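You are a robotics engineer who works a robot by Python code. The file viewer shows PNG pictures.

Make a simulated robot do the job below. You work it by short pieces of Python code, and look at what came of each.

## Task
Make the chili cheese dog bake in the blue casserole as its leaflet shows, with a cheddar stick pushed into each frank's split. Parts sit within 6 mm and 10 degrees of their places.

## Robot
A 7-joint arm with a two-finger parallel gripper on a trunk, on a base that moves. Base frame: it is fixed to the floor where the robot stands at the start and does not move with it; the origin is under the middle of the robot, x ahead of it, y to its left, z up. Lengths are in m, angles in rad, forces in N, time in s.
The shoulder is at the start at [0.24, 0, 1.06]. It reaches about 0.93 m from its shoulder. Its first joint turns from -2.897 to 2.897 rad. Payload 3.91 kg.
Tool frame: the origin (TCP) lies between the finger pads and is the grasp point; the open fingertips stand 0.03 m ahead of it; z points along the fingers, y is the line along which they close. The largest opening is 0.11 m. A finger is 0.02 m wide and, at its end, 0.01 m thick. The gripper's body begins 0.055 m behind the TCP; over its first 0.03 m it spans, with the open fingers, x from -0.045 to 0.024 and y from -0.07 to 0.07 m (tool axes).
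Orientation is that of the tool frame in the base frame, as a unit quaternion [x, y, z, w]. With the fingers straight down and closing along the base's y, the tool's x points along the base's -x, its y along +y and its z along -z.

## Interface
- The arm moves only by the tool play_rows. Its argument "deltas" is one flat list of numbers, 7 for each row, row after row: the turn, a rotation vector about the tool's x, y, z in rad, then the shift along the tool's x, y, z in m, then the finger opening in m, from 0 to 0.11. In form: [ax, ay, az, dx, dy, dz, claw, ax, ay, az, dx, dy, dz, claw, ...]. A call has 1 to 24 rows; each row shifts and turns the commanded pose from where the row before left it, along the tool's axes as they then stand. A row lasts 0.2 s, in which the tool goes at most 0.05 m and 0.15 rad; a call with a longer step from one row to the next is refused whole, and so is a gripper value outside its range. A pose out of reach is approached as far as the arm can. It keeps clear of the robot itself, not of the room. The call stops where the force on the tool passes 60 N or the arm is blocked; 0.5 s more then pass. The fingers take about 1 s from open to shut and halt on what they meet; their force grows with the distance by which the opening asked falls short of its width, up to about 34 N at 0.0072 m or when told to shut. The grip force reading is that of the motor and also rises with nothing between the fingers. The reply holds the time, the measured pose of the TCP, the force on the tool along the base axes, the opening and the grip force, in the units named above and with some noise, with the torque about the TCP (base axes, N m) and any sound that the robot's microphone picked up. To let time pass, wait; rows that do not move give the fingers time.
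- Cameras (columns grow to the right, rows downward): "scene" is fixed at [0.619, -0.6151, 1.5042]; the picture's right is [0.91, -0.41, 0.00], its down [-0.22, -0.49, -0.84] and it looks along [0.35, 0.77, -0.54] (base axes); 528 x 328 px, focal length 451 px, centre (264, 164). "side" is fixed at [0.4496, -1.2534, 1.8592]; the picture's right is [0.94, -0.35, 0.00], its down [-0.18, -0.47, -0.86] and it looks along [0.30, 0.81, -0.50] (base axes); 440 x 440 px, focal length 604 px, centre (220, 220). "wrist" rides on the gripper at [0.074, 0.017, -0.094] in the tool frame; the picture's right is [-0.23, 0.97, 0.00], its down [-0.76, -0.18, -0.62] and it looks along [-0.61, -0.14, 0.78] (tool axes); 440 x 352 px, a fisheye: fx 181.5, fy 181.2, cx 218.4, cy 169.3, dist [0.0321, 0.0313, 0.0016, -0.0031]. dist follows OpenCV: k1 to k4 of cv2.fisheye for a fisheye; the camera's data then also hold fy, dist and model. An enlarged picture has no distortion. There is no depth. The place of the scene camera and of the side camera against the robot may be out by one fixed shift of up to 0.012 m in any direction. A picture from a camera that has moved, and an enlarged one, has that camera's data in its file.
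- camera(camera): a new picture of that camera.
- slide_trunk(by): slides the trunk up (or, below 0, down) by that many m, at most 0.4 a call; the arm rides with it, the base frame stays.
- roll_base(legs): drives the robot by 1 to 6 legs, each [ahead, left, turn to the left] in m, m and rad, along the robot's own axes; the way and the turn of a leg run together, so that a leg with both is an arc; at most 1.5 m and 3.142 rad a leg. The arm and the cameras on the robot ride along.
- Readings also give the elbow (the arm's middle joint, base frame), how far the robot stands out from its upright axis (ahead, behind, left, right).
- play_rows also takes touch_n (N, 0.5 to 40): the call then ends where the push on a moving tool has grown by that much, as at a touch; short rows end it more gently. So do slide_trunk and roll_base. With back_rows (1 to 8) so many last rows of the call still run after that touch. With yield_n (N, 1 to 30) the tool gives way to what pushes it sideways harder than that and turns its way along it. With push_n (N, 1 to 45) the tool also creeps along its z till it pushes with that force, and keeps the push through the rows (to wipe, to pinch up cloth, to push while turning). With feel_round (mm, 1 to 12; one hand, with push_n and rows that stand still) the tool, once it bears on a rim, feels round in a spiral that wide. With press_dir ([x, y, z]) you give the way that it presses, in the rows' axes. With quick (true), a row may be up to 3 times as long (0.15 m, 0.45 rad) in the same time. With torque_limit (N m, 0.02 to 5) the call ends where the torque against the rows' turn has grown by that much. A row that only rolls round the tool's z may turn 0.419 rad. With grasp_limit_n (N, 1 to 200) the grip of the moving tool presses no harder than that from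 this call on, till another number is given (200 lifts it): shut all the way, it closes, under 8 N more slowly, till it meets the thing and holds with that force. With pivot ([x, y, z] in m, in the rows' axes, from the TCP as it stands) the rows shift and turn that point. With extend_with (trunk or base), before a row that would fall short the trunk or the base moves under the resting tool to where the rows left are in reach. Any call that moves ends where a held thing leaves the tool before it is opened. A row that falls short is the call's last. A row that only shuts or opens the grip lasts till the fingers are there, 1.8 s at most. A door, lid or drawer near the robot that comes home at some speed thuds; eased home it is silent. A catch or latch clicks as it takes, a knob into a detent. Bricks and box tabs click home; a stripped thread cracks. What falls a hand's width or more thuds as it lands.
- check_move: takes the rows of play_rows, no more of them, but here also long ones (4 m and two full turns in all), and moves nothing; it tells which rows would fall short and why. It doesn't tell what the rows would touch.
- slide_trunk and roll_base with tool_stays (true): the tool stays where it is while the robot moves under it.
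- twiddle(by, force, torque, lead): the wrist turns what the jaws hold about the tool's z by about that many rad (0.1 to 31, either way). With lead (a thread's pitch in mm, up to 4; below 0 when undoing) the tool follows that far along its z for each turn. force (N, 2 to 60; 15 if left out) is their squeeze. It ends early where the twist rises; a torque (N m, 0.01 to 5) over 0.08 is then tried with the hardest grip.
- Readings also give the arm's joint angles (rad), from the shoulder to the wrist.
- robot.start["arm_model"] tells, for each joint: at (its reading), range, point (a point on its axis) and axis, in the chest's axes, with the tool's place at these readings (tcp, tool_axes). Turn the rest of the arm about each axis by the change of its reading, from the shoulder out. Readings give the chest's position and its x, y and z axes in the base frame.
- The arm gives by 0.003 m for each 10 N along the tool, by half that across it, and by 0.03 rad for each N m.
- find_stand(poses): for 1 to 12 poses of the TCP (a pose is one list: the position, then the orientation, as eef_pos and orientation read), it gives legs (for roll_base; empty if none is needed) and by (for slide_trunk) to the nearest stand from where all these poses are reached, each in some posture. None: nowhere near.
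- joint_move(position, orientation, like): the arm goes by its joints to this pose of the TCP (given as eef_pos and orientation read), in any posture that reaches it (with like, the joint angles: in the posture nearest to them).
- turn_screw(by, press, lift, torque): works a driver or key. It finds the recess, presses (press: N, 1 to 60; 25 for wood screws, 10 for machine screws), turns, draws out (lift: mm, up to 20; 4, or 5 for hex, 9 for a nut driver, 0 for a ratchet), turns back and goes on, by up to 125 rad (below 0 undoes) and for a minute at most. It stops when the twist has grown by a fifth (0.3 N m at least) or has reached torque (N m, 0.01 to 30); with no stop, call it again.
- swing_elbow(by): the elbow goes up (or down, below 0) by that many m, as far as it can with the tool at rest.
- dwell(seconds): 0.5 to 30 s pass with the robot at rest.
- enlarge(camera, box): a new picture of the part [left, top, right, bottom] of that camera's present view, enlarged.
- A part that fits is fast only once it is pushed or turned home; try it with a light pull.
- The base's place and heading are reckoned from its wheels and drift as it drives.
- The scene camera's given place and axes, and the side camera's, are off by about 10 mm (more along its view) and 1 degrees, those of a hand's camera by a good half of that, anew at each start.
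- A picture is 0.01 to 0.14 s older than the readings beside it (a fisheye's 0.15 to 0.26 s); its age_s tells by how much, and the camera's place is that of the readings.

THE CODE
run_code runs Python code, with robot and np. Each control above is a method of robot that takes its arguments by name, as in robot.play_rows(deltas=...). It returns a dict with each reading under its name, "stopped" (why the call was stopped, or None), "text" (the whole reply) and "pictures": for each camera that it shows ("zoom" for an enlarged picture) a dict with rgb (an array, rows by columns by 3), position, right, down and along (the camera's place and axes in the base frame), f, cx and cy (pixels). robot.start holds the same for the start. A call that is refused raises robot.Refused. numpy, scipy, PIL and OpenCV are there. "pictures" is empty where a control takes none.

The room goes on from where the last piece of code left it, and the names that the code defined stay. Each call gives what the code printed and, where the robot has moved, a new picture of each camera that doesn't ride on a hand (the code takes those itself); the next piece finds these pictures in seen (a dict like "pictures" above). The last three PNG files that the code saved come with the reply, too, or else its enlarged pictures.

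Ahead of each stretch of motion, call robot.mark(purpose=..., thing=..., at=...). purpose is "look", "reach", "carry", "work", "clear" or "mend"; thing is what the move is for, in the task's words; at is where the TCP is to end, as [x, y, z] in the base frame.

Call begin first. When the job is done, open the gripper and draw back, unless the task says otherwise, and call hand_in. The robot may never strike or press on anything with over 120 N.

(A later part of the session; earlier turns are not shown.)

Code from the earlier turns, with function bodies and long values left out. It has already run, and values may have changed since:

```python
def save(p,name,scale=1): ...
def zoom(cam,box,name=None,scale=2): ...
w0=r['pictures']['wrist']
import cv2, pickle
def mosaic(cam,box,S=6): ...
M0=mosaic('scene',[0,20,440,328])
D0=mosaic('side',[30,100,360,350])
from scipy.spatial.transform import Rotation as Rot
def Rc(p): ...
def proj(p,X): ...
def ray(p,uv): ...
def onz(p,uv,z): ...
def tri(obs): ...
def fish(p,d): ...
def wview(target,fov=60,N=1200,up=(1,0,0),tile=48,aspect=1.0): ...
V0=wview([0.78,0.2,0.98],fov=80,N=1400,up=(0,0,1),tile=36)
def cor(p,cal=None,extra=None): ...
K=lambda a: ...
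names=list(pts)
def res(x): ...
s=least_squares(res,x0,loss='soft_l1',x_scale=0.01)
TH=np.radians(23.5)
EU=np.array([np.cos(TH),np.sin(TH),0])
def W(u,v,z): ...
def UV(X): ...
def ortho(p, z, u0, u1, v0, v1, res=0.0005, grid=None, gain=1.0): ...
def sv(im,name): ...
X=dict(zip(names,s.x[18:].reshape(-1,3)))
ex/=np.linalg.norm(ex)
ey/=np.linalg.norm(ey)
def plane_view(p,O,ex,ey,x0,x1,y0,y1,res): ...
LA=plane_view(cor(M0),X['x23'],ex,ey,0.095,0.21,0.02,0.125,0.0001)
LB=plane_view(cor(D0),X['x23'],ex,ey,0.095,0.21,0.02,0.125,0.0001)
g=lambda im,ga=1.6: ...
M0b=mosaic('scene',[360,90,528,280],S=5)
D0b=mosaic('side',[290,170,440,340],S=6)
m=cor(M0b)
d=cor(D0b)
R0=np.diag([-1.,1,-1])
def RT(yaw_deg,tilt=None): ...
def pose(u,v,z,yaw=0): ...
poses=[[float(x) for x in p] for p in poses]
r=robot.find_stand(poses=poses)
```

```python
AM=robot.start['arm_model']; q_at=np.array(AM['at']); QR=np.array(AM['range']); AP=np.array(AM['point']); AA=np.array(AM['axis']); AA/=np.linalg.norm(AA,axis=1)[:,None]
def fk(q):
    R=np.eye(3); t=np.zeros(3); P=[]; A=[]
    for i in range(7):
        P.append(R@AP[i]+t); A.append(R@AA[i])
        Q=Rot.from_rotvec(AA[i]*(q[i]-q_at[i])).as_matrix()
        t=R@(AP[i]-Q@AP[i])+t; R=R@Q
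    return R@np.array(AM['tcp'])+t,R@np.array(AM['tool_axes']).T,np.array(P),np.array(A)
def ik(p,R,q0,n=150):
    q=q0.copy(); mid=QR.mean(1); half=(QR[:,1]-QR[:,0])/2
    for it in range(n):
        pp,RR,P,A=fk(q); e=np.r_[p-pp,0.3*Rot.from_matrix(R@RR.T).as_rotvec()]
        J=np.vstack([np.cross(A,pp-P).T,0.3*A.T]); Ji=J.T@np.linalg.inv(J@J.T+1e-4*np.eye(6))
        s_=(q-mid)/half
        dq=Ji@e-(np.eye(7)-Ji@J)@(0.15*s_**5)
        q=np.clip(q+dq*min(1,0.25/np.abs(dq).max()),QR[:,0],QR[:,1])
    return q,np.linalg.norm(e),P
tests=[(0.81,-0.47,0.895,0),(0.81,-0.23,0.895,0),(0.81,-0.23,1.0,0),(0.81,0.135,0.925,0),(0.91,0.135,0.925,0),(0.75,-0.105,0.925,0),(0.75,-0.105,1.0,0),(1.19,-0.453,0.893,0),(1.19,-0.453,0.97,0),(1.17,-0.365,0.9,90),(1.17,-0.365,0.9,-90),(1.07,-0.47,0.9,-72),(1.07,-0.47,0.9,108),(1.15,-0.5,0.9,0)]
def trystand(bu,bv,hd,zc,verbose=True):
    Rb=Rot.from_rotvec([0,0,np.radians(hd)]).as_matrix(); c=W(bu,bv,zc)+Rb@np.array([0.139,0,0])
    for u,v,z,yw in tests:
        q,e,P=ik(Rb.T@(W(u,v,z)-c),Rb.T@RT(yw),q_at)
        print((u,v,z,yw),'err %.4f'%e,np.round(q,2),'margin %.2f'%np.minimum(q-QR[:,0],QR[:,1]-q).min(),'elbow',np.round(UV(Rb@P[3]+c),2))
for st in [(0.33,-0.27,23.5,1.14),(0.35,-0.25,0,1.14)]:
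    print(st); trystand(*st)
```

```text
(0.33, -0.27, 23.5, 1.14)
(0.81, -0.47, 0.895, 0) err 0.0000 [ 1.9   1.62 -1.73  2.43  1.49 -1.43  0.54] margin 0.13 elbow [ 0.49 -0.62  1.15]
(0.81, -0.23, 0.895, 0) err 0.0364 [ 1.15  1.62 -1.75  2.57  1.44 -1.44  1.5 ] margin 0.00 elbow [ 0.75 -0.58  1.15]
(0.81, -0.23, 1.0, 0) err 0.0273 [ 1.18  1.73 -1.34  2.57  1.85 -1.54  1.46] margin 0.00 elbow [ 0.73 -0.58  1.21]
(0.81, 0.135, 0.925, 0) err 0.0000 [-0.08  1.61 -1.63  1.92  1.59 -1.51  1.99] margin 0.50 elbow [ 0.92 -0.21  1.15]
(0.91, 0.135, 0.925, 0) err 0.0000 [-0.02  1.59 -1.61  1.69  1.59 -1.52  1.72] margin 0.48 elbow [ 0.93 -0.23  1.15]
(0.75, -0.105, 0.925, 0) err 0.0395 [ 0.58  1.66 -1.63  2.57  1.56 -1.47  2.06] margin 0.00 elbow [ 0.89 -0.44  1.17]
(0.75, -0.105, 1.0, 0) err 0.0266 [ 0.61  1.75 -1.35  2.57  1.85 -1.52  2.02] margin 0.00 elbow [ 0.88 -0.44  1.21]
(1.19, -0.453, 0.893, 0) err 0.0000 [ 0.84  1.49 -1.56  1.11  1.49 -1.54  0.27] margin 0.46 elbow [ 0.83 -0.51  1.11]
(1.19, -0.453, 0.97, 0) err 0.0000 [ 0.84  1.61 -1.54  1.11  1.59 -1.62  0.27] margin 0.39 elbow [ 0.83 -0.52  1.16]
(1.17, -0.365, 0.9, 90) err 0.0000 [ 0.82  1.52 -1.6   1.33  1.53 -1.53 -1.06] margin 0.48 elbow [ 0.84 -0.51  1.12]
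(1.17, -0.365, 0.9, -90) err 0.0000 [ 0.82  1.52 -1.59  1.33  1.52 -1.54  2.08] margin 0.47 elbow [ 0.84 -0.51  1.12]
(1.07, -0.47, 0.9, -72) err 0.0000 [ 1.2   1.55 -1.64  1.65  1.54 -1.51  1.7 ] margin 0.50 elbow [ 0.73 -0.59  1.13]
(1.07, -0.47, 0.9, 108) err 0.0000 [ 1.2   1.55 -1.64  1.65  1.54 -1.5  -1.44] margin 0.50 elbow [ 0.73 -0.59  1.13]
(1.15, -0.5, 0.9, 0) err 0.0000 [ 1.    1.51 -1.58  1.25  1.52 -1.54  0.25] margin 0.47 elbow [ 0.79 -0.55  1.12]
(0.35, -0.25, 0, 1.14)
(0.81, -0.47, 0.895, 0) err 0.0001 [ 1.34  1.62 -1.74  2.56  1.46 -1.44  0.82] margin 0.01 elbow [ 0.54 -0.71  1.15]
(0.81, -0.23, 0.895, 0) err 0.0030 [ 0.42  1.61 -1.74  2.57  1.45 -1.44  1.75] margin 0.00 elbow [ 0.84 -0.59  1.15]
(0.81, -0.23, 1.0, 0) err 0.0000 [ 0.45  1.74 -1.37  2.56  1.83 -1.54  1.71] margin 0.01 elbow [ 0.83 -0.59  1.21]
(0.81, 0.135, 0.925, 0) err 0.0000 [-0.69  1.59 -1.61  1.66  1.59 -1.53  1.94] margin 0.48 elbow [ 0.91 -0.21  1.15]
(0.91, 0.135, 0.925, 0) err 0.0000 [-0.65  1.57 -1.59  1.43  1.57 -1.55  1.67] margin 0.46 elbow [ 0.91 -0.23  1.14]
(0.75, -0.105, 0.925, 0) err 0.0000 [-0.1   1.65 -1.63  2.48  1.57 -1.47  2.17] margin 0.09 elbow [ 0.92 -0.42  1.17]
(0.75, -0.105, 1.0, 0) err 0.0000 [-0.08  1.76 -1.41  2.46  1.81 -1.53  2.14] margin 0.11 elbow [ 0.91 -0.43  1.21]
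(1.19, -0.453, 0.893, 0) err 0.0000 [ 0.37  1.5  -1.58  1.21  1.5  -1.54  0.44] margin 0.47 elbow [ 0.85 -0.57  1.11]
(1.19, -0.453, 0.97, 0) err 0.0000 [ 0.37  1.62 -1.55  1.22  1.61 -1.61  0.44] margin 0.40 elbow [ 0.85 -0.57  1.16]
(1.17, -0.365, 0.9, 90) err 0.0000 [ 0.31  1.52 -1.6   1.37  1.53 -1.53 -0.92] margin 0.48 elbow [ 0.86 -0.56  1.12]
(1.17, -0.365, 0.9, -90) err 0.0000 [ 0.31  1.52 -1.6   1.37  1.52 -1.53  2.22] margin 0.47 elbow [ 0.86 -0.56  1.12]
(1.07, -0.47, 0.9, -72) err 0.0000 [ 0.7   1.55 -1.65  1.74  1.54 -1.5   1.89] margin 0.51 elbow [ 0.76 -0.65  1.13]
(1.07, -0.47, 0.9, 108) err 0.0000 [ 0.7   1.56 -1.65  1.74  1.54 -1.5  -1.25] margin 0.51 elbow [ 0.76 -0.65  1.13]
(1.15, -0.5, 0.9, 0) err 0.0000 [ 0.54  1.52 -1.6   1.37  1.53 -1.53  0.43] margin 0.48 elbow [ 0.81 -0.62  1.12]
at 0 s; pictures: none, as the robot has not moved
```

```python
tests+= [(0.81,-0.33,0.89,0),(0.81,-0.33,1.02,0),(0.81,0.135,1.02,0),(1.15,-0.47,1.02,0)]
for st in [(0.266,-0.30,23.5,1.06),(0.266,-0.30,23.5,1.13)]:
    print(st); trystand(*st)
```

```text
(0.266, -0.3, 23.5, 1.06)
(0.81, -0.47, 0.895, 0) err 0.0000 [ 1.68  1.7  -1.5   2.32  1.71 -1.53  0.64] margin 0.24 elbow [ 0.5  -0.66  1.11]
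(0.81, -0.23, 0.895, 0) err 0.0000 [ 1.    1.71 -1.48  2.43  1.72 -1.52  1.43] margin 0.13 elbow [ 0.73 -0.58  1.11]
(0.81, -0.23, 1.0, 0) err 0.0000 [ 1.01  1.81 -1.2   2.34  2.01 -1.66  1.4 ] margin 0.22 elbow [ 0.72 -0.58  1.16]
(0.81, 0.135, 0.925, 0) err 0.0000 [-0.12  1.71 -1.52  1.67  1.71 -1.61  1.79] margin 0.40 elbow [ 0.85 -0.22  1.11]
(0.91, 0.135, 0.925, 0) err 0.0000 [-0.12  1.69 -1.53  1.39  1.68 -1.63  1.52] margin 0.37 elbow [ 0.86 -0.22  1.1 ]
(0.75, -0.105, 0.925, 0) err 0.0000 [ 0.56  1.75 -1.4   2.42  1.81 -1.55  1.87] margin 0.15 elbow [ 0.82 -0.46  1.13]
(0.75, -0.105, 1.0, 0) err 0.0000 [ 0.57  1.83 -1.2   2.34  2.01 -1.65  1.84] margin 0.22 elbow [ 0.81 -0.46  1.16]
(1.19, -0.453, 0.893, 0) err 0.0000 [ 0.55  1.58 -1.45  0.67  1.48 -1.66  0.12] margin 0.35 elbow [ 0.83 -0.46  1.07]
(1.19, -0.453, 0.97, 0) err 0.0000 [ 0.5   1.7  -1.42  0.56  1.51 -1.76  0.07] margin 0.25 elbow [ 0.83 -0.44  1.11]
(1.17, -0.365, 0.9, 90) err 0.0000 [ 0.58  1.62 -1.52  0.97  1.58 -1.64 -1.18] margin 0.36 elbow [ 0.82 -0.47  1.08]
(1.17, -0.365, 0.9, -90) err 0.0000 [ 0.58  1.62 -1.52  0.97  1.58 -1.64  1.96] margin 0.36 elbow [ 0.82 -0.47  1.08]
(1.07, -0.47, 0.9, -72) err 0.0000 [ 1.01  1.65 -1.55  1.42  1.65 -1.6   1.67] margin 0.40 elbow [ 0.73 -0.58  1.09]
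(1.07, -0.47, 0.9, 108) err 0.0000 [ 1.01  1.65 -1.55  1.42  1.65 -1.6  -1.47] margin 0.40 elbow [ 0.73 -0.58  1.09]
(1.15, -0.5, 0.9, 0) err 0.0000 [ 0.76  1.61 -1.51  0.92  1.57 -1.65  0.16] margin 0.36 elbow [ 0.79 -0.52  1.08]
(0.81, -0.33, 0.89, 0) err 0.0000 [ 1.34  1.7  -1.5   2.46  1.71 -1.52  1.12] margin 0.11 elbow [ 0.62 -0.64  1.11]
(0.81, -0.33, 1.02, 0) err 0.0000 [ 1.34  1.83 -1.14  2.33  2.06 -1.69  1.08] margin 0.23 elbow [ 0.61 -0.63  1.17]
(0.81, 0.135, 1.02, 0) err 0.0000 [-0.13  1.83 -1.4   1.58  1.84 -1.73  1.76] margin 0.28 elbow [ 0.84 -0.22  1.16]
(1.15, -0.47, 1.02, 0) err 0.0000 [ 0.68  1.79 -1.47  0.83  1.67 -1.79  0.17] margin 0.21 elbow [ 0.8  -0.49  1.14]
(0.266, -0.3, 23.5, 1.13)
(0.81, -0.47, 0.895, 0) err 0.0000 [ 1.66  1.62 -1.69  2.33  1.53 -1.45  0.66] margin 0.24 elbow [ 0.51 -0.66  1.14]
(0.81, -0.23, 0.895, 0) err 0.0000 [ 0.99  1.62 -1.69  2.44  1.51 -1.45  1.45] margin 0.13 elbow [ 0.73 -0.58  1.14]
(0.81, -0.23, 1.0, 0) err 0.0000 [ 1.01  1.74 -1.38  2.41  1.83 -1.56  1.42] margin 0.15 elbow [ 0.72 -0.58  1.2 ]
(0.81, 0.135, 0.925, 0) err 0.0000 [-0.12  1.61 -1.6   1.69  1.6  -1.53  1.8 ] margin 0.47 elbow [ 0.86 -0.22  1.14]
(0.91, 0.135, 0.925, 0) err 0.0000 [-0.12  1.58 -1.59  1.41  1.59 -1.56  1.53] margin 0.45 elbow [ 0.86 -0.22  1.13]
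(0.75, -0.105, 0.925, 0) err 0.0000 [ 0.55  1.66 -1.6   2.44  1.6  -1.48  1.89] margin 0.12 elbow [ 0.83 -0.46  1.16]
(0.75, -0.105, 1.0, 0) err 0.0000 [ 0.56  1.75 -1.39  2.41  1.83 -1.56  1.86] margin 0.15 elbow [ 0.82 -0.46  1.2 ]
(1.19, -0.453, 0.893, 0) err 0.0000 [ 0.55  1.47 -1.43  0.68  1.4  -1.58  0.11] margin 0.43 elbow [ 0.83 -0.46  1.1 ]
(1.19, -0.453, 0.97, 0) err 0.0000 [ 0.55  1.6  -1.45  0.67  1.49 -1.67  0.11] margin 0.34 elbow [ 0.83 -0.46  1.14]
(1.17, -0.365, 0.9, 90) err 0.0000 [ 0.59  1.51 -1.53  0.98  1.49 -1.57 -1.18] margin 0.44 elbow [ 0.82 -0.47  1.11]
(1.17, -0.365, 0.9, -90) err 0.0000 [ 0.59  1.5  -1.52  0.98  1.49 -1.57  1.96] margin 0.43 elbow [ 0.82 -0.47  1.11]
(1.07, -0.47, 0.9, -72) err 0.0000 [ 1.01  1.54 -1.6   1.43  1.55 -1.53  1.68] margin 0.47 elbow [ 0.73 -0.59  1.12]
(1.07, -0.47, 0.9, 108) err 0.0000 [ 1.01  1.54 -1.61  1.43  1.55 -1.53 -1.46] margin 0.47 elbow [ 0.73 -0.59  1.12]
(1.15, -0.5, 0.9, 0) err 0.0000 [ 0.76  1.5  -1.51  0.93  1.48 -1.57  0.16] margin 0.43 elbow [ 0.79 -0.52  1.11]
(0.81, -0.33, 0.89, 0) err 0.0000 [ 1.32  1.62 -1.71  2.46  1.49 -1.45  1.14] margin 0.11 elbow [ 0.63 -0.64  1.14]
(0.81, -0.33, 1.02, 0) err 0.0000 [ 1.34  1.76 -1.32  2.42  1.88 -1.59  1.1 ] margin 0.15 elbow [ 0.62 -0.64  1.21]
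(0.81, 0.135, 1.02, 0) err 0.0000 [-0.12  1.74 -1.49  1.65  1.75 -1.64  1.79] margin 0.37 elbow [ 0.85 -0.22  1.19]
(1.15, -0.47, 1.02, 0) err 0.0000 [ 0.73  1.69 -1.5   0.94  1.63 -1.7   0.22] margin 0.31 elbow [ 0.79 -0.51  1.18]
at 0 s; pictures: none, as the robot has not moved
```

```python
V0f=wview([0.5339,-0.053,1.15],fov=90,N=1600,up=(1,0,0),tile=44,aspect=0.7); ST0=robot.start
B=W(0.266,-0.30,0)[:2]-np.array([0.0015,0.0005]); th=TH-0.001
Mx=np.array([[np.sin(th)/th,-(1-np.cos(th))/th],[(1-np.cos(th))/th,np.sin(th)/th]])
leg=np.linalg.solve(Mx,B); print(leg)
robot.mark(purpose='reach',thing='franks on the plate',at=[float(x) for x in W(0.80,-0.353,1.158)])
r=robot.roll_base(legs=[[float(leg[0]),float(leg[1]),float(th)]]); print(r['text']); last=r
print(UV(r['eef_pos']))
```

```text
[ 0.3223 -0.2412]
time_s: 2.8
eef_pos: [0.8754, -0.0082, 1.1572]
orientation: [-0.2, 0.98, 0.0, 0.0]
force: [0.2, 0.7, -0.1]
torque: [-0.02, 0.03, -0.03]
grip_width: 0.1099
gripper_force: 0.1
joint angles: [1.292, 1.871, -0.819, 2.08, 2.26, -2.011, 1.068]
elbow: [0.8206, -0.3195, 1.1891]
trunk travel left (down, up): [-0.575, 0.107]
robot x, y, heading: [0.3643, -0.1737, 0.4]
stands out: [0.583, 0.34, 0.34, 0.384]
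chest position: [0.4941, -0.1137, 1.0601]
chest axes: [[0.92, 0.392, -0.0002], [-0.392, 0.92, 0.0001], [0.0002, 0.0, 1.0]]
[ 0.7995 -0.3566  1.1572]
at 3 s; pictures: scene, side, 227_zoom.png, 228_zoom.png, 229_zoom.png
```

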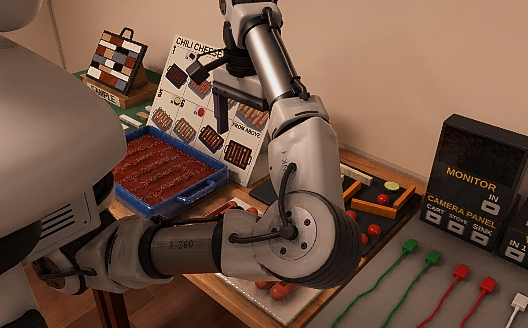

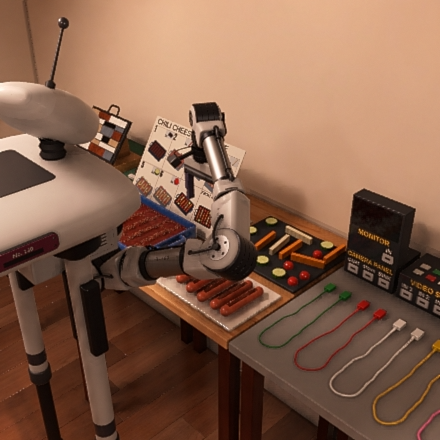

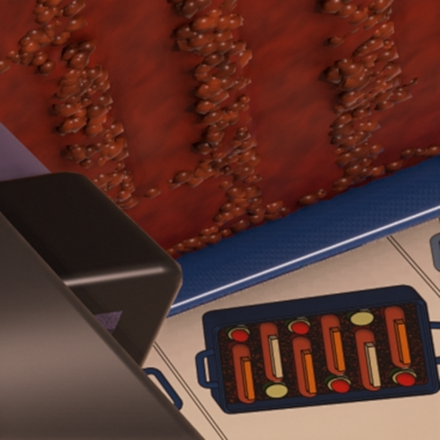

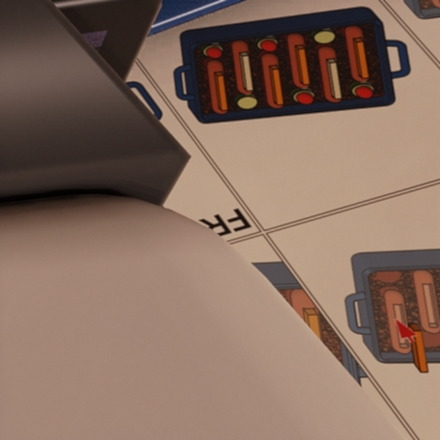

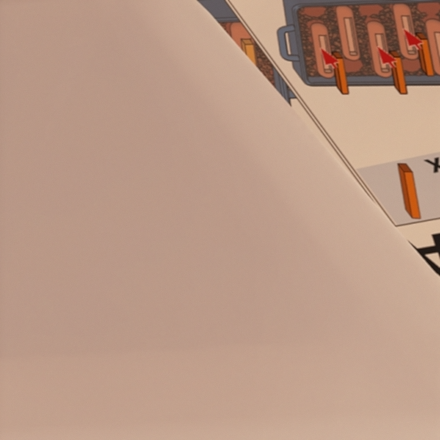

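```python
def state():
    r=robot.camera(camera='wrist'); return r
r=state(); print(r['text'], [k for k in r])
V1=wview(W(0.85,-0.22,0.87),fov=100,N=1800,up=EU,tile=40,aspect=0.65); save(V1,'a.png')
M1=mosaic('scene',[175,0,300,140]); D1=mosaic('side',[155,90,265,215]); save(M1,'b.png'); save(D1,'c.png')
ST1=last
```

```text
taken ['stopped', 'text', 'taken', 'pictures']
at 3 s; pictures: a.png, b.png, c.png
```

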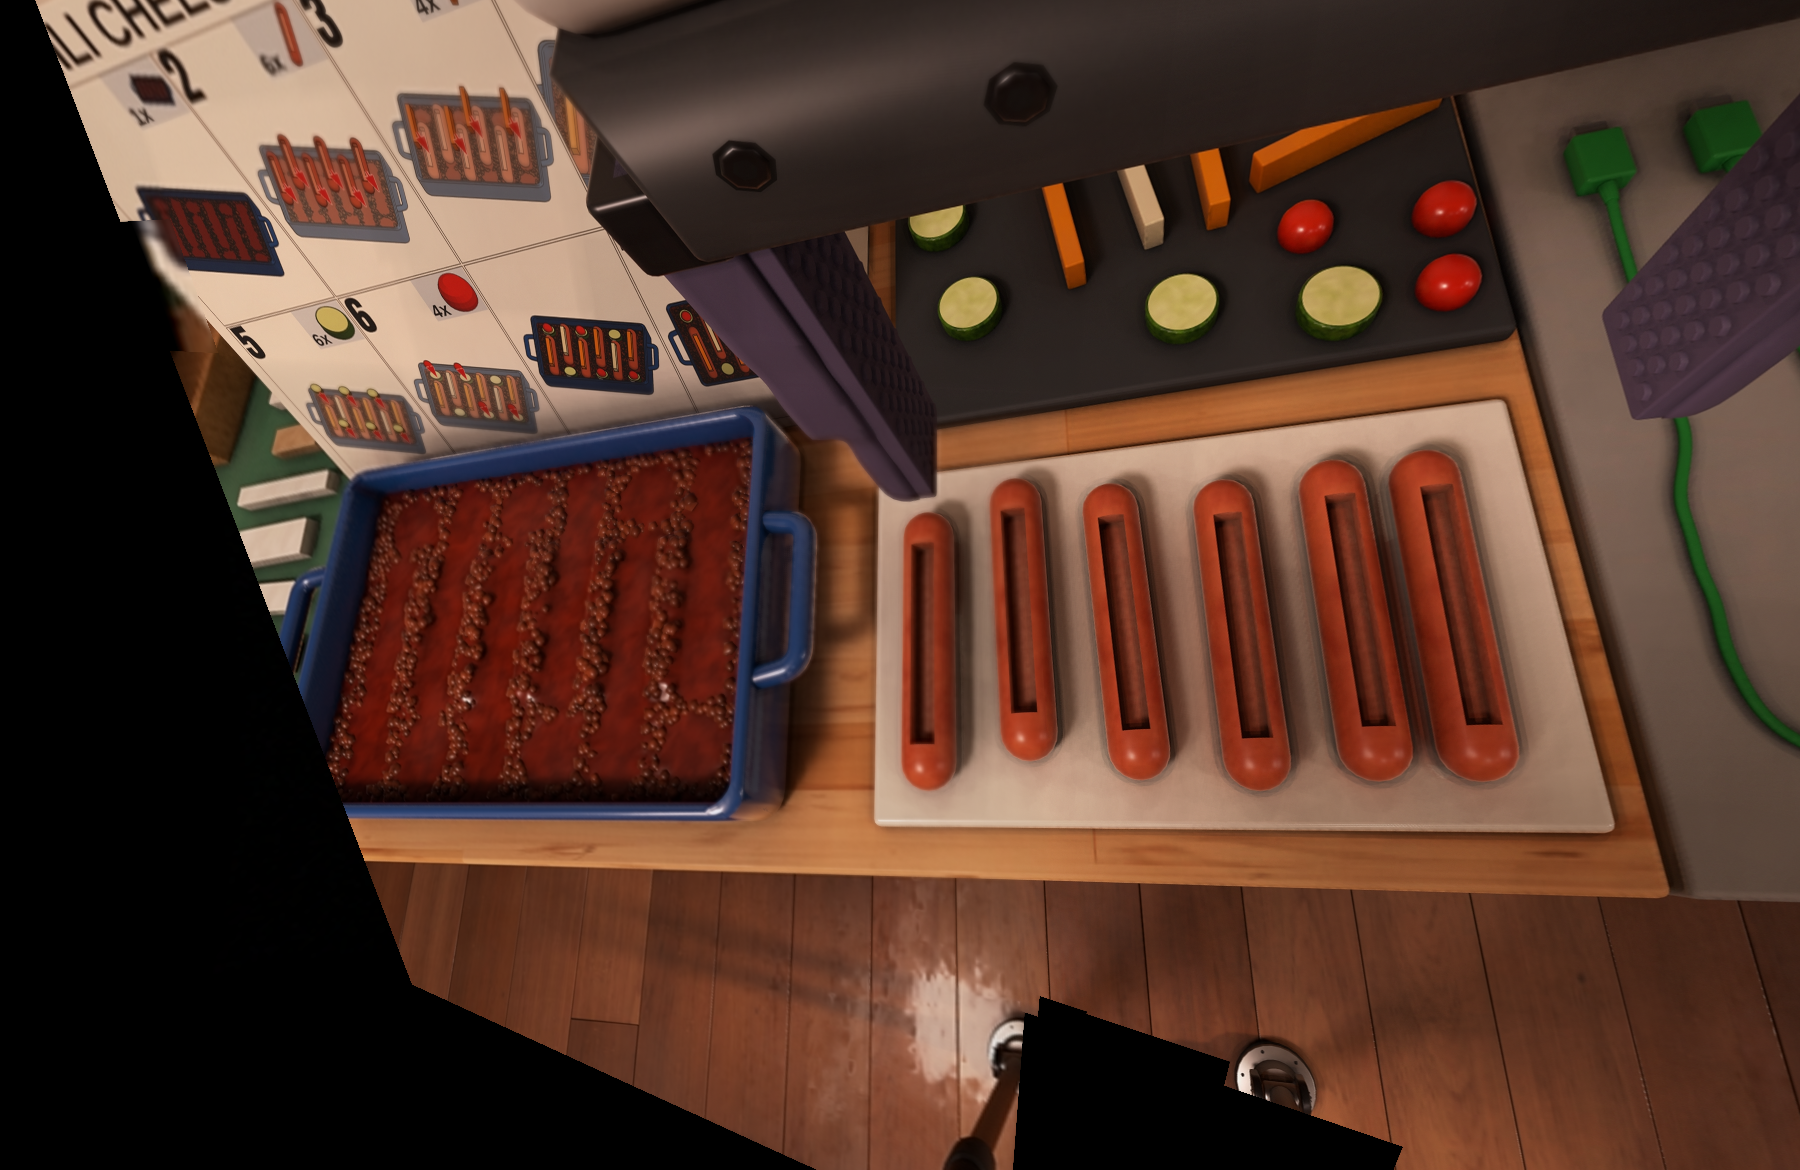

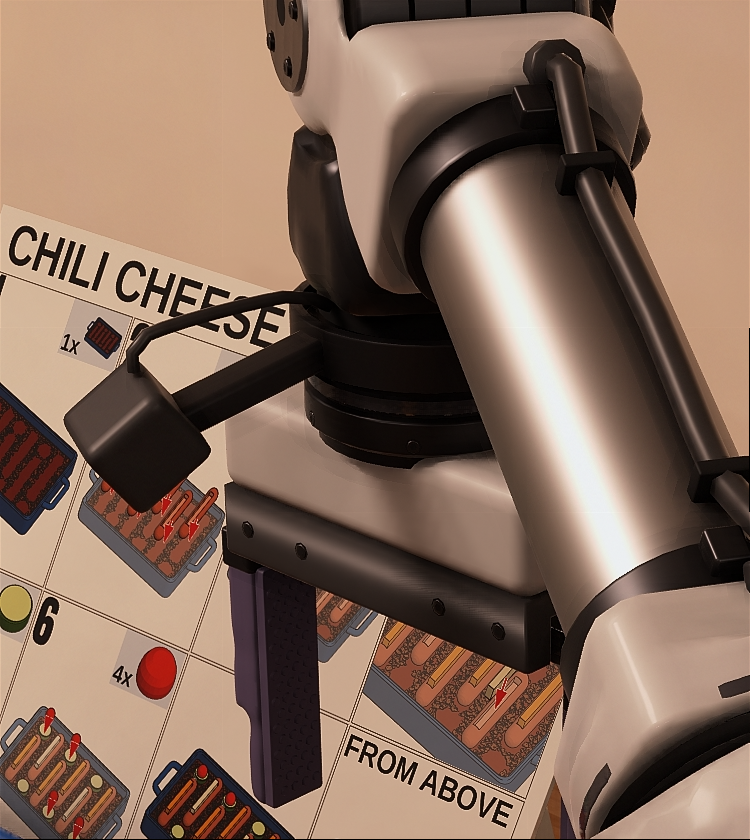

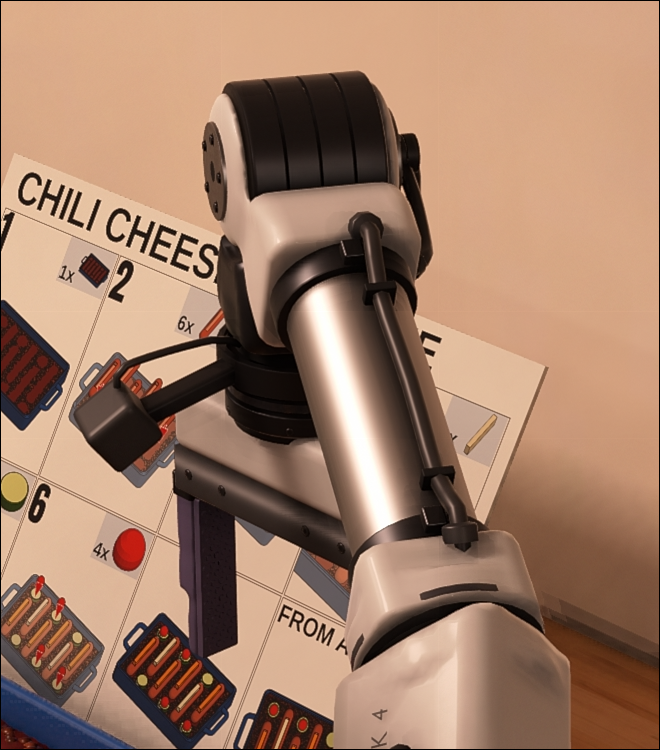

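```python
bw=robot.start['pictures'].get('wrist',w0)
Rt0=np.diag([-1.,1,-1])
print('mount from start', Rt0.T@(w0['position']-np.array(robot.start['eef_pos'])), Rc(w0)@Rt0)
raw=V1['raw']; Rt1=Rot.from_quat(ST1['orientation']).as_matrix()
print(ST1['orientation'],ST1['eef_pos'],Rt1.T@(raw['position']-np.array(ST1['eef_pos'])), Rc(raw)@Rt1)
for i in range(3): 
    b=robot.camera(camera='wrist')['pictures']['wrist']; print(b['position'],b['right'],b['along'])
V1f=wview(np.array(ST1['eef_pos'])+[0,0,0.0],fov=80,N=2000,up=EU,tile=32,aspect=0.55); sv(g(V1f['rgb'],1.7),'a.png')
```

```text
mount from start [ 0.0738  0.018  -0.0939] [[-0.2269  0.9739  0.0007]
 [-0.7621 -0.1771 -0.6228]
 [-0.6064 -0.1419  0.7824]]
[-0.2, 0.98, 0.0, 0.0] [0.8754, -0.0082, 1.1572] [ 0.0725  0.0161 -0.094 ] [[-0.2267  0.974   0.0011]
 [-0.7611 -0.1764 -0.6242]
 [-0.6078 -0.1423  0.7813]]
[ 0.8024 -0.0218  1.2512] [-0.1731  0.9849 -0.0011] [ 0.6149  0.1072 -0.7813]
[ 0.8024 -0.0218  1.2512] [-0.1731  0.9849 -0.0011] [ 0.6149  0.1072 -0.7813]
[ 0.8024 -0.0218  1.2512] [-0.1731  0.9849 -0.0011] [ 0.6149  0.1072 -0.7813]
at 3 s; pictures: a.png
```

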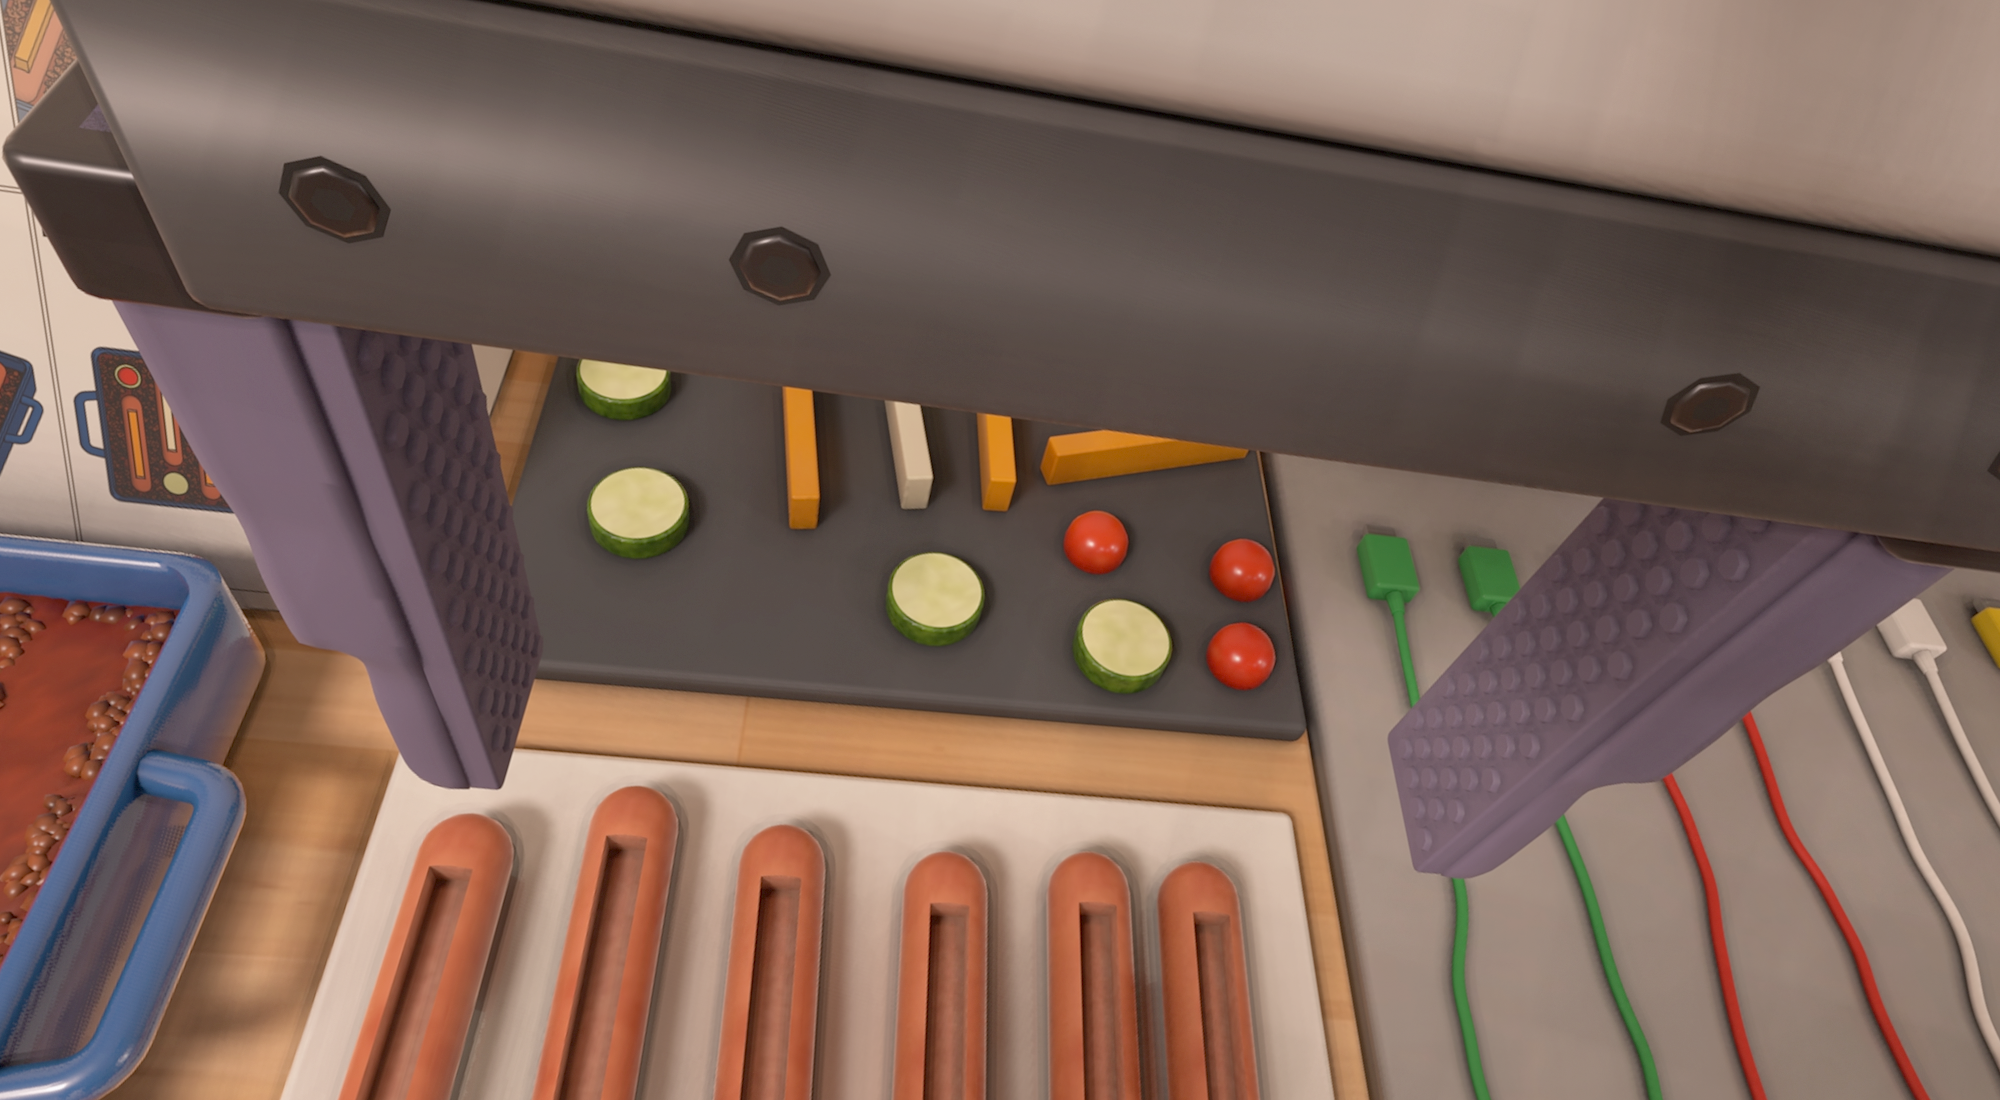

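```python
def crop(p,l,t,r,b,S=3,ga=1.4,step=20):
    im=cv2.resize(g(p['rgb'][t:b,l:r],ga),None,fx=S,fy=S,interpolation=cv2.INTER_CUBIC)
    for x in range(int(np.ceil(l/step))*step,r,step):
        X_=int((x-l+.5)*S); cv2.line(im,(X_,0),(X_,8),(0,255,255),1); 
        if x%(step*2)==0: cv2.putText(im,str(x),(X_-14,20),0,.4,(0,255,255),1)
    for y in range(int(np.ceil(t/step))*step,b,step):
        Y_=int((y-t+.5)*S); cv2.line(im,(0,Y_),(8,Y_),(0,255,255),1); cv2.putText(im,str(y),(10,Y_+4),0,.4,(0,255,255),1)
    return im
V1p=wview(W(0.83,-0.35,0.88),fov=52,N=1700,up=EU,tile=30,aspect=0.7); sv(g(V1p['rgb'],1.4),'a.png')
sv(g(M0['rgb'][1060:1720,1080:2000],1.4).repeat(2,0).repeat(2,1),'b.png')
```

```text
at 3 s; pictures: a.png, b.png
```

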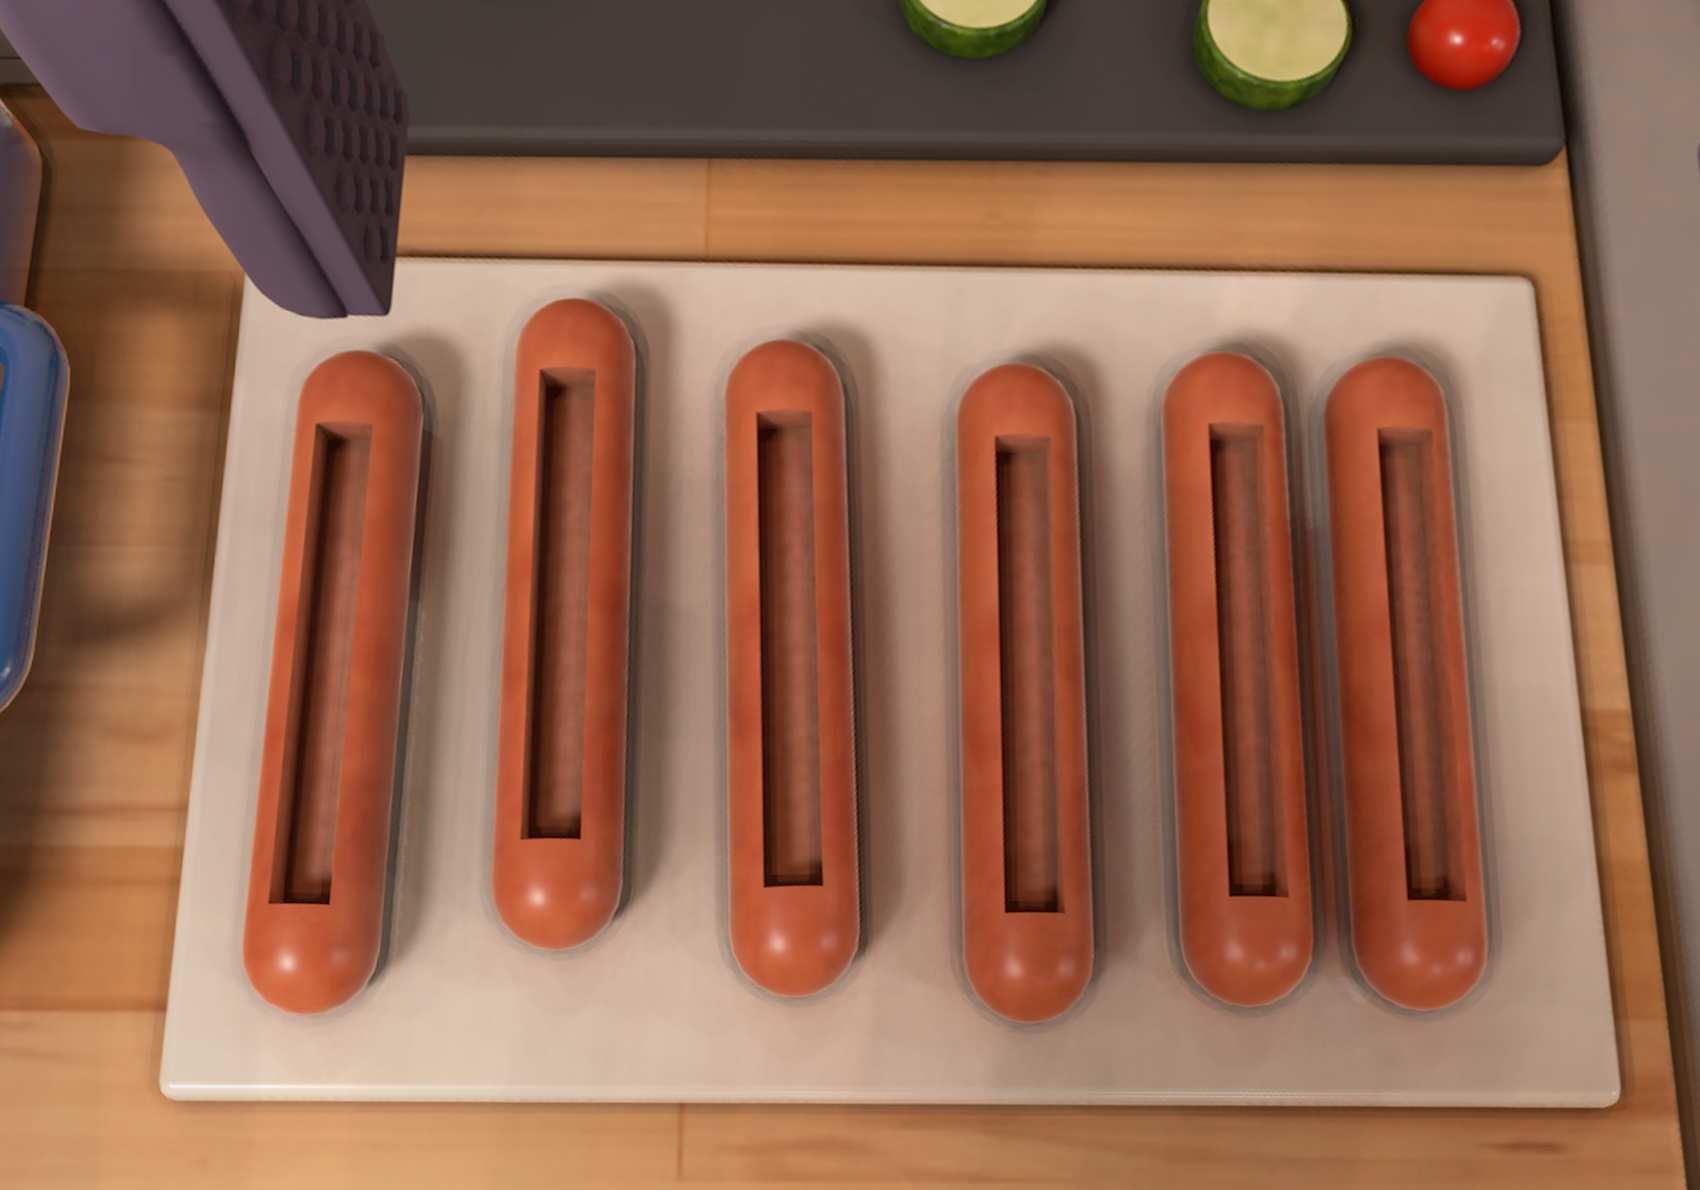

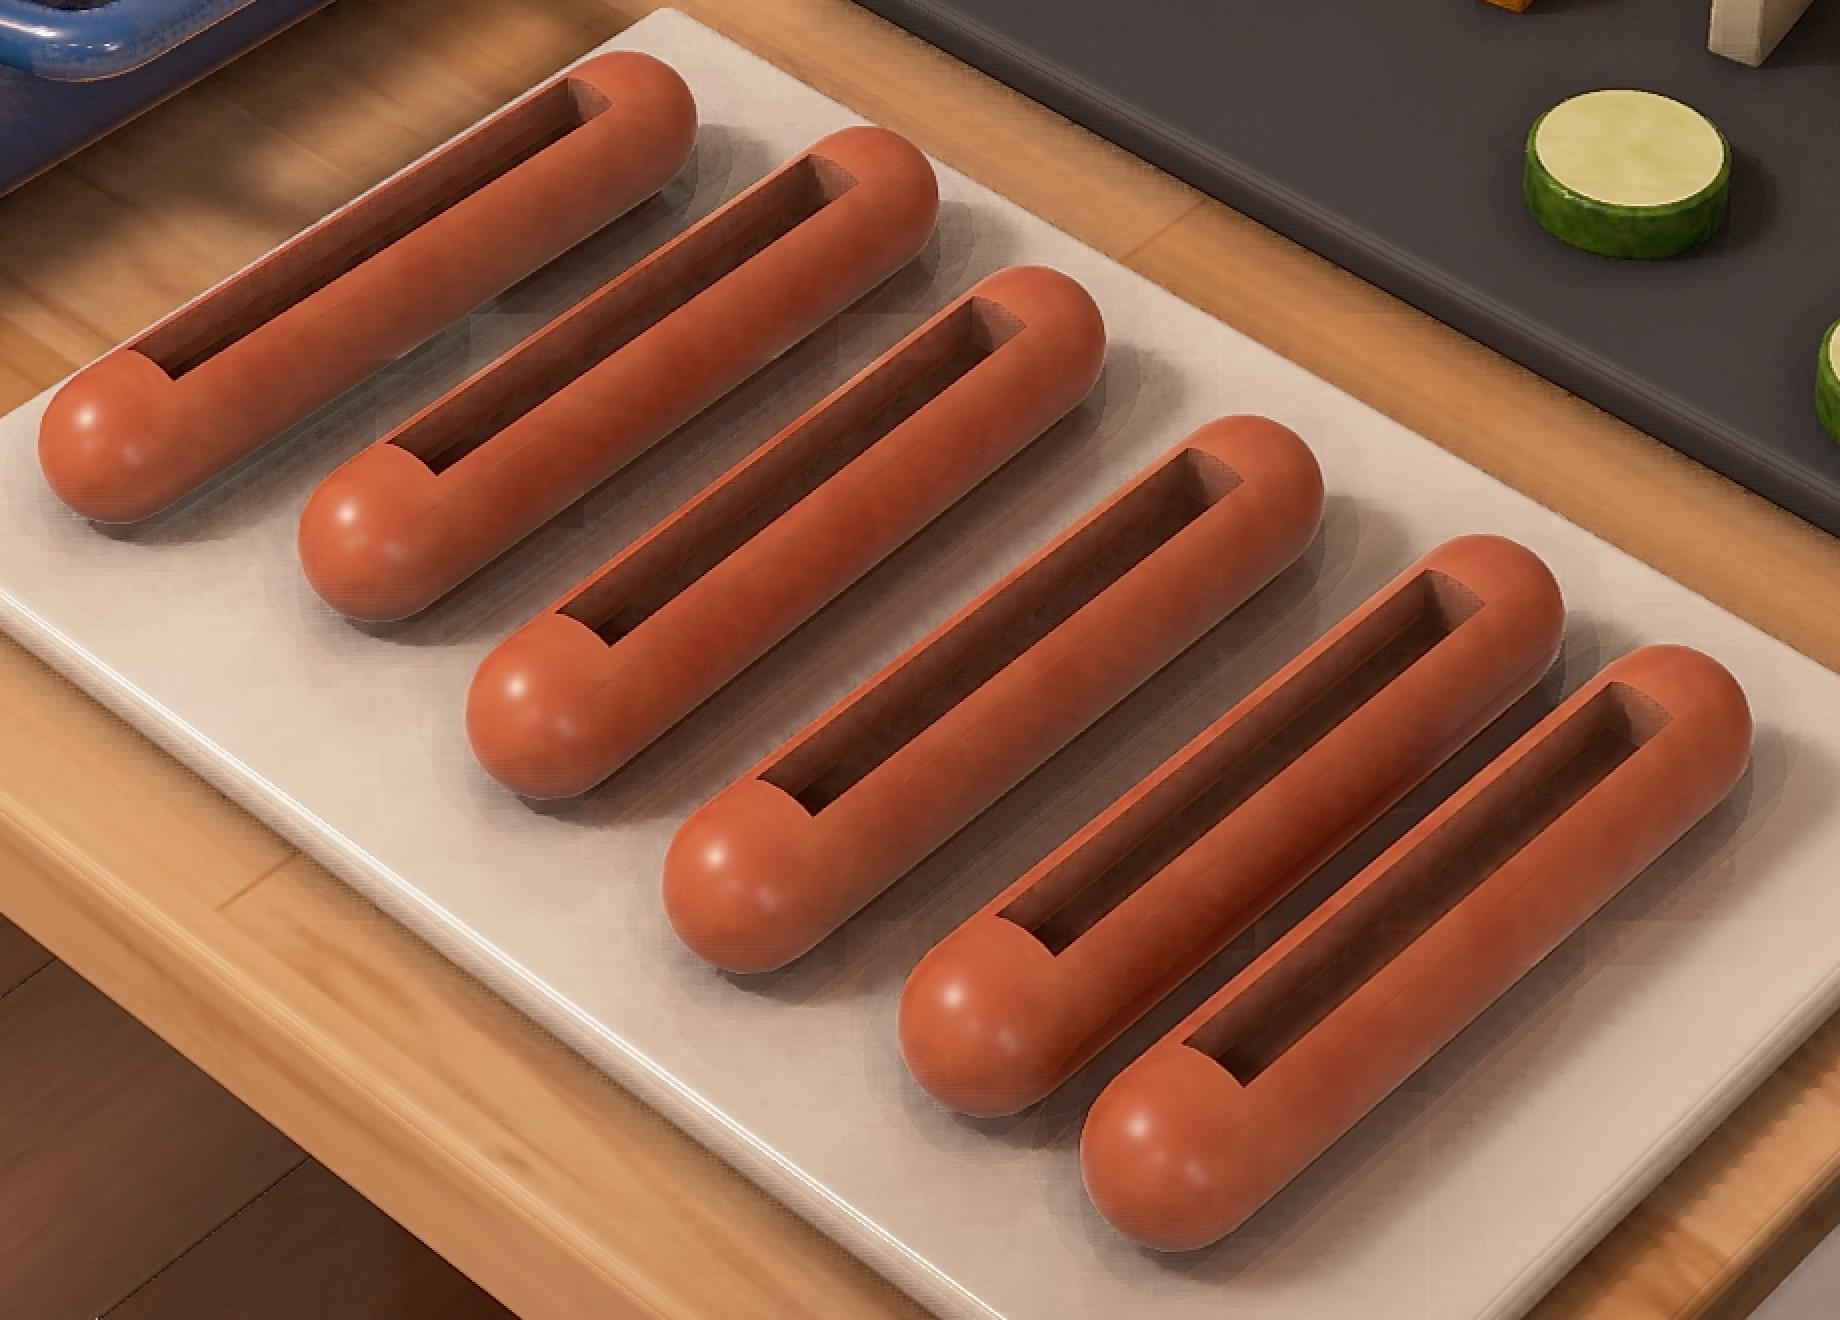

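```python
MP=np.array([0.074,0.017,-0.094])
_R=(Rc(w0)@Rt0+Rc(raw)@Rt1)/2; u_,s_,vt_=np.linalg.svd(_R); MR=u_@vt_   # rows: cam axes in tool frame
def rawtool(b):
    Rt=Rc(b).T@MR; return np.asarray(b['position'])-Rt@MP,Rt
def camray(p,uv): return ray(p,uv)@Rc(p.get('raw',p)).T
def gray(im): return cv2.cvtColor(im,cv2.COLOR_RGB2GRAY).astype(np.float32)
def ncc_match(A,B,ptsA,half=14,srch=25,thr=0.7):
    out=[]
    for x,y in ptsA:
        x=int(x);y=int(y); s=half+srch
        if x-s<0 or y-s<0 or x+s+1>A.shape[1] or y+s+1>A.shape[0]: out.append(None); continue
        T=A[y-half:y+half+1,x-half:x+half+1]; S=B[y-s:y+s+1,x-s:x+s+1]
        c=cv2.matchTemplate(S,T,cv2.TM_CCOEFF_NORMED); j,i=np.unravel_index(c.argmax(),c.shape)
        if c[j,i]<thr or i in(0,c.shape[1]-1) or j in (0,c.shape[0]-1): out.append(None); continue
        dx=.5*(c[j,i-1]-c[j,i+1])/(c[j,i-1]-2*c[j,i]+c[j,i+1]); dy=.5*(c[j-1,i]-c[j+1,i])/(c[j-1,i]-2*c[j,i]+c[j+1,i])
        out.append((x+i-srch+dx,y+j-srch+dy,c[j,i]))
    return out
OBS={}   # name -> list of (viewkey, camray, sigma)
def add(n,key,p,uv,spx=1.0): OBS.setdefault(n,[]).append((key,camray(p,np.array(uv,float)),spx/p['f']))
LO=X['x23']; lres=0.0004; lx0,lx1,ly0,ly1=-0.23,0.23,-0.18,0.14
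def leafpt(q): return LO+(lx0+(q[0]+.5)*lres)*ex+(ly0+(q[1]+.5)*lres)*ey
LM=cv2.GaussianBlur(gray(plane_view(cor(M0),LO,ex,ey,lx0,lx1,ly0,ly1,lres)),(0,0),1.2)
mask=np.zeros(LM.shape,np.uint8); mask[75:690,75:1075]=255
LP=cv2.goodFeaturesToTrack(LM,70,0.05,40,mask=mask,blockSize=9)[:,0].astype(int)
for i,q in enumerate(LP): add('L%d'%i,'scene',M0,proj(cor(M0),leafpt(q)),1.0)
def addleaf(key,p,pc,spx=1.2,srch=35):
    LBv=cv2.GaussianBlur(gray(plane_view(pc,LO,ex,ey,lx0,lx1,ly0,ly1,lres)),(0,0),1.0)
    mm=ncc_match(LM,LBv,LP,half=16,srch=srch,thr=0.85); n=0
    ds=np.array([(a[0]-q[0],a[1]-q[1]) for a,q in zip(mm,LP) if a]); md=np.median(ds,0)
    for i,(a,q) in enumerate(zip(mm,LP)):
        if a and np.hypot(a[0]-q[0]-md[0],a[1]-q[1]-md[1])<9: add('L%d'%i,key,p,proj(pc,leafpt(a)),spx); n+=1
    print(key,n,md)
addleaf('side',D0,cor(D0)); addleaf('w0',V0,cor(V0)); addleaf('w1',V1,cor(V1))
sl_v=[[(316,423),(372,424),(269,902),(330,904)],[(540,369),(595,369),(521,838),(581,838)],[(757,412),(812,412),(764,886),(823,885)],[(995,436),(1050,437),(1005,912),(1064,912)],[(1209,424),(1264,425),(1229,896),(1288,897)],[(1378,429),(1432,430),(1408,899),(1467,901)]]
sl_m=[[(567,77),(613,104),(130,348),(174,381)],[(807,154),(860,183),(386,442),(438,476)],[(972,295),(1027,326),(555,611),(610,647)],[(1188,447),(1244,481),(757,777),(813,817)],[(1427,568),(1486,603),(996,915),(1055,957)],[(1612,681),(1674,717),(1182,1043),(1245,1087)]]
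for i in range(6):
    for j in range(4):
        add('S%d%d'%(i,j),'w1',V1p,sl_v[i][j],1.2); add('S%d%d'%(i,j),'scene',M0,(np.array(sl_m[i][j])-.5)/2+[1080,1060],1.0)
def cuc_centre(pc,P,z=None,res=0.0002,rad=0.03):
    u,v,z0=UV(P); z=z0 if z is None else z
    im=ortho(pc,z,u-rad,u+rad,v-rad,v+rad,res).astype(int)
    mk=((im[...,1]>110)&(im[...,1]>0.85*im[...,0])&(im[...,2]<0.8*im[...,1])).astype(np.uint8)
    n,lab,st,ce=cv2.connectedComponentsWithStats(mk)
    if n<2: return None,0
    j=1+np.argmax(st[1:,4]); c=ce[j]
    return W(u+rad-(c[1]+.5)*res,v+rad-(c[0]+.5)*res,z),2*np.sqrt(st[j,4]/np.pi)*res
CU={'c1':W(0.9918,-0.3711,0.8756),'c2':W(1.1738,-0.2428,0.8756),'c3':W(1.1877,-0.453,0.8756),'c4':W(1.0185,-0.2523,0.8756),'c5':W(0.9793,-0.4454,0.8756),'c6':W(1.087,-0.235,0.8756)}
for n,P in CU.items():
    for key,p in [('scene',M0),('side',D0)]+([('w1',V1f)] if n in('c1','c4','c5') else []):
        c,dia=cuc_centre(cor(p),P); print(n,key,UV(c),round(dia,4)); add(n,key,p,proj(cor(p),c),0.7)
```

```text
side 70 [-1.9294  0.6932]
w0 43 [-4.046  -1.5733]
w1 16 [ 28.0407 -12.2237]
c1 scene [ 0.9921 -0.3714  0.8756] 0.0347
c1 side [ 0.9923 -0.3694  0.8756] 0.0312
c1 w1 [ 0.9956 -0.3804  0.8756] 0.0347
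c2 scene [ 1.1688 -0.2513  0.8756] 0.0082
c2 side [ 1.1651 -0.2538  0.8756] 0.0056
c3 scene [ 1.1872 -0.4532  0.8756] 0.0314
c3 side [ 1.1816 -0.4533  0.8756] 0.0107
c4 scene [ 1.018  -0.2531  0.8756] 0.0348
c4 side [ 1.0182 -0.2522  0.8756] 0.035
c4 w1 [ 1.0227 -0.2623  0.8756] 0.0347
c5 scene [ 0.979  -0.4464  0.8756] 0.0347
c5 side [ 0.9777 -0.445   0.8756] 0.0299
c5 w1 [ 0.9749 -0.4531  0.8756] 0.018
c6 scene [ 1.0857 -0.237   0.8756] 0.0304
c6 side [ 1.0814 -0.2412  0.8756] 0.0128
at 3 s; pictures: none, as the robot has not moved
```

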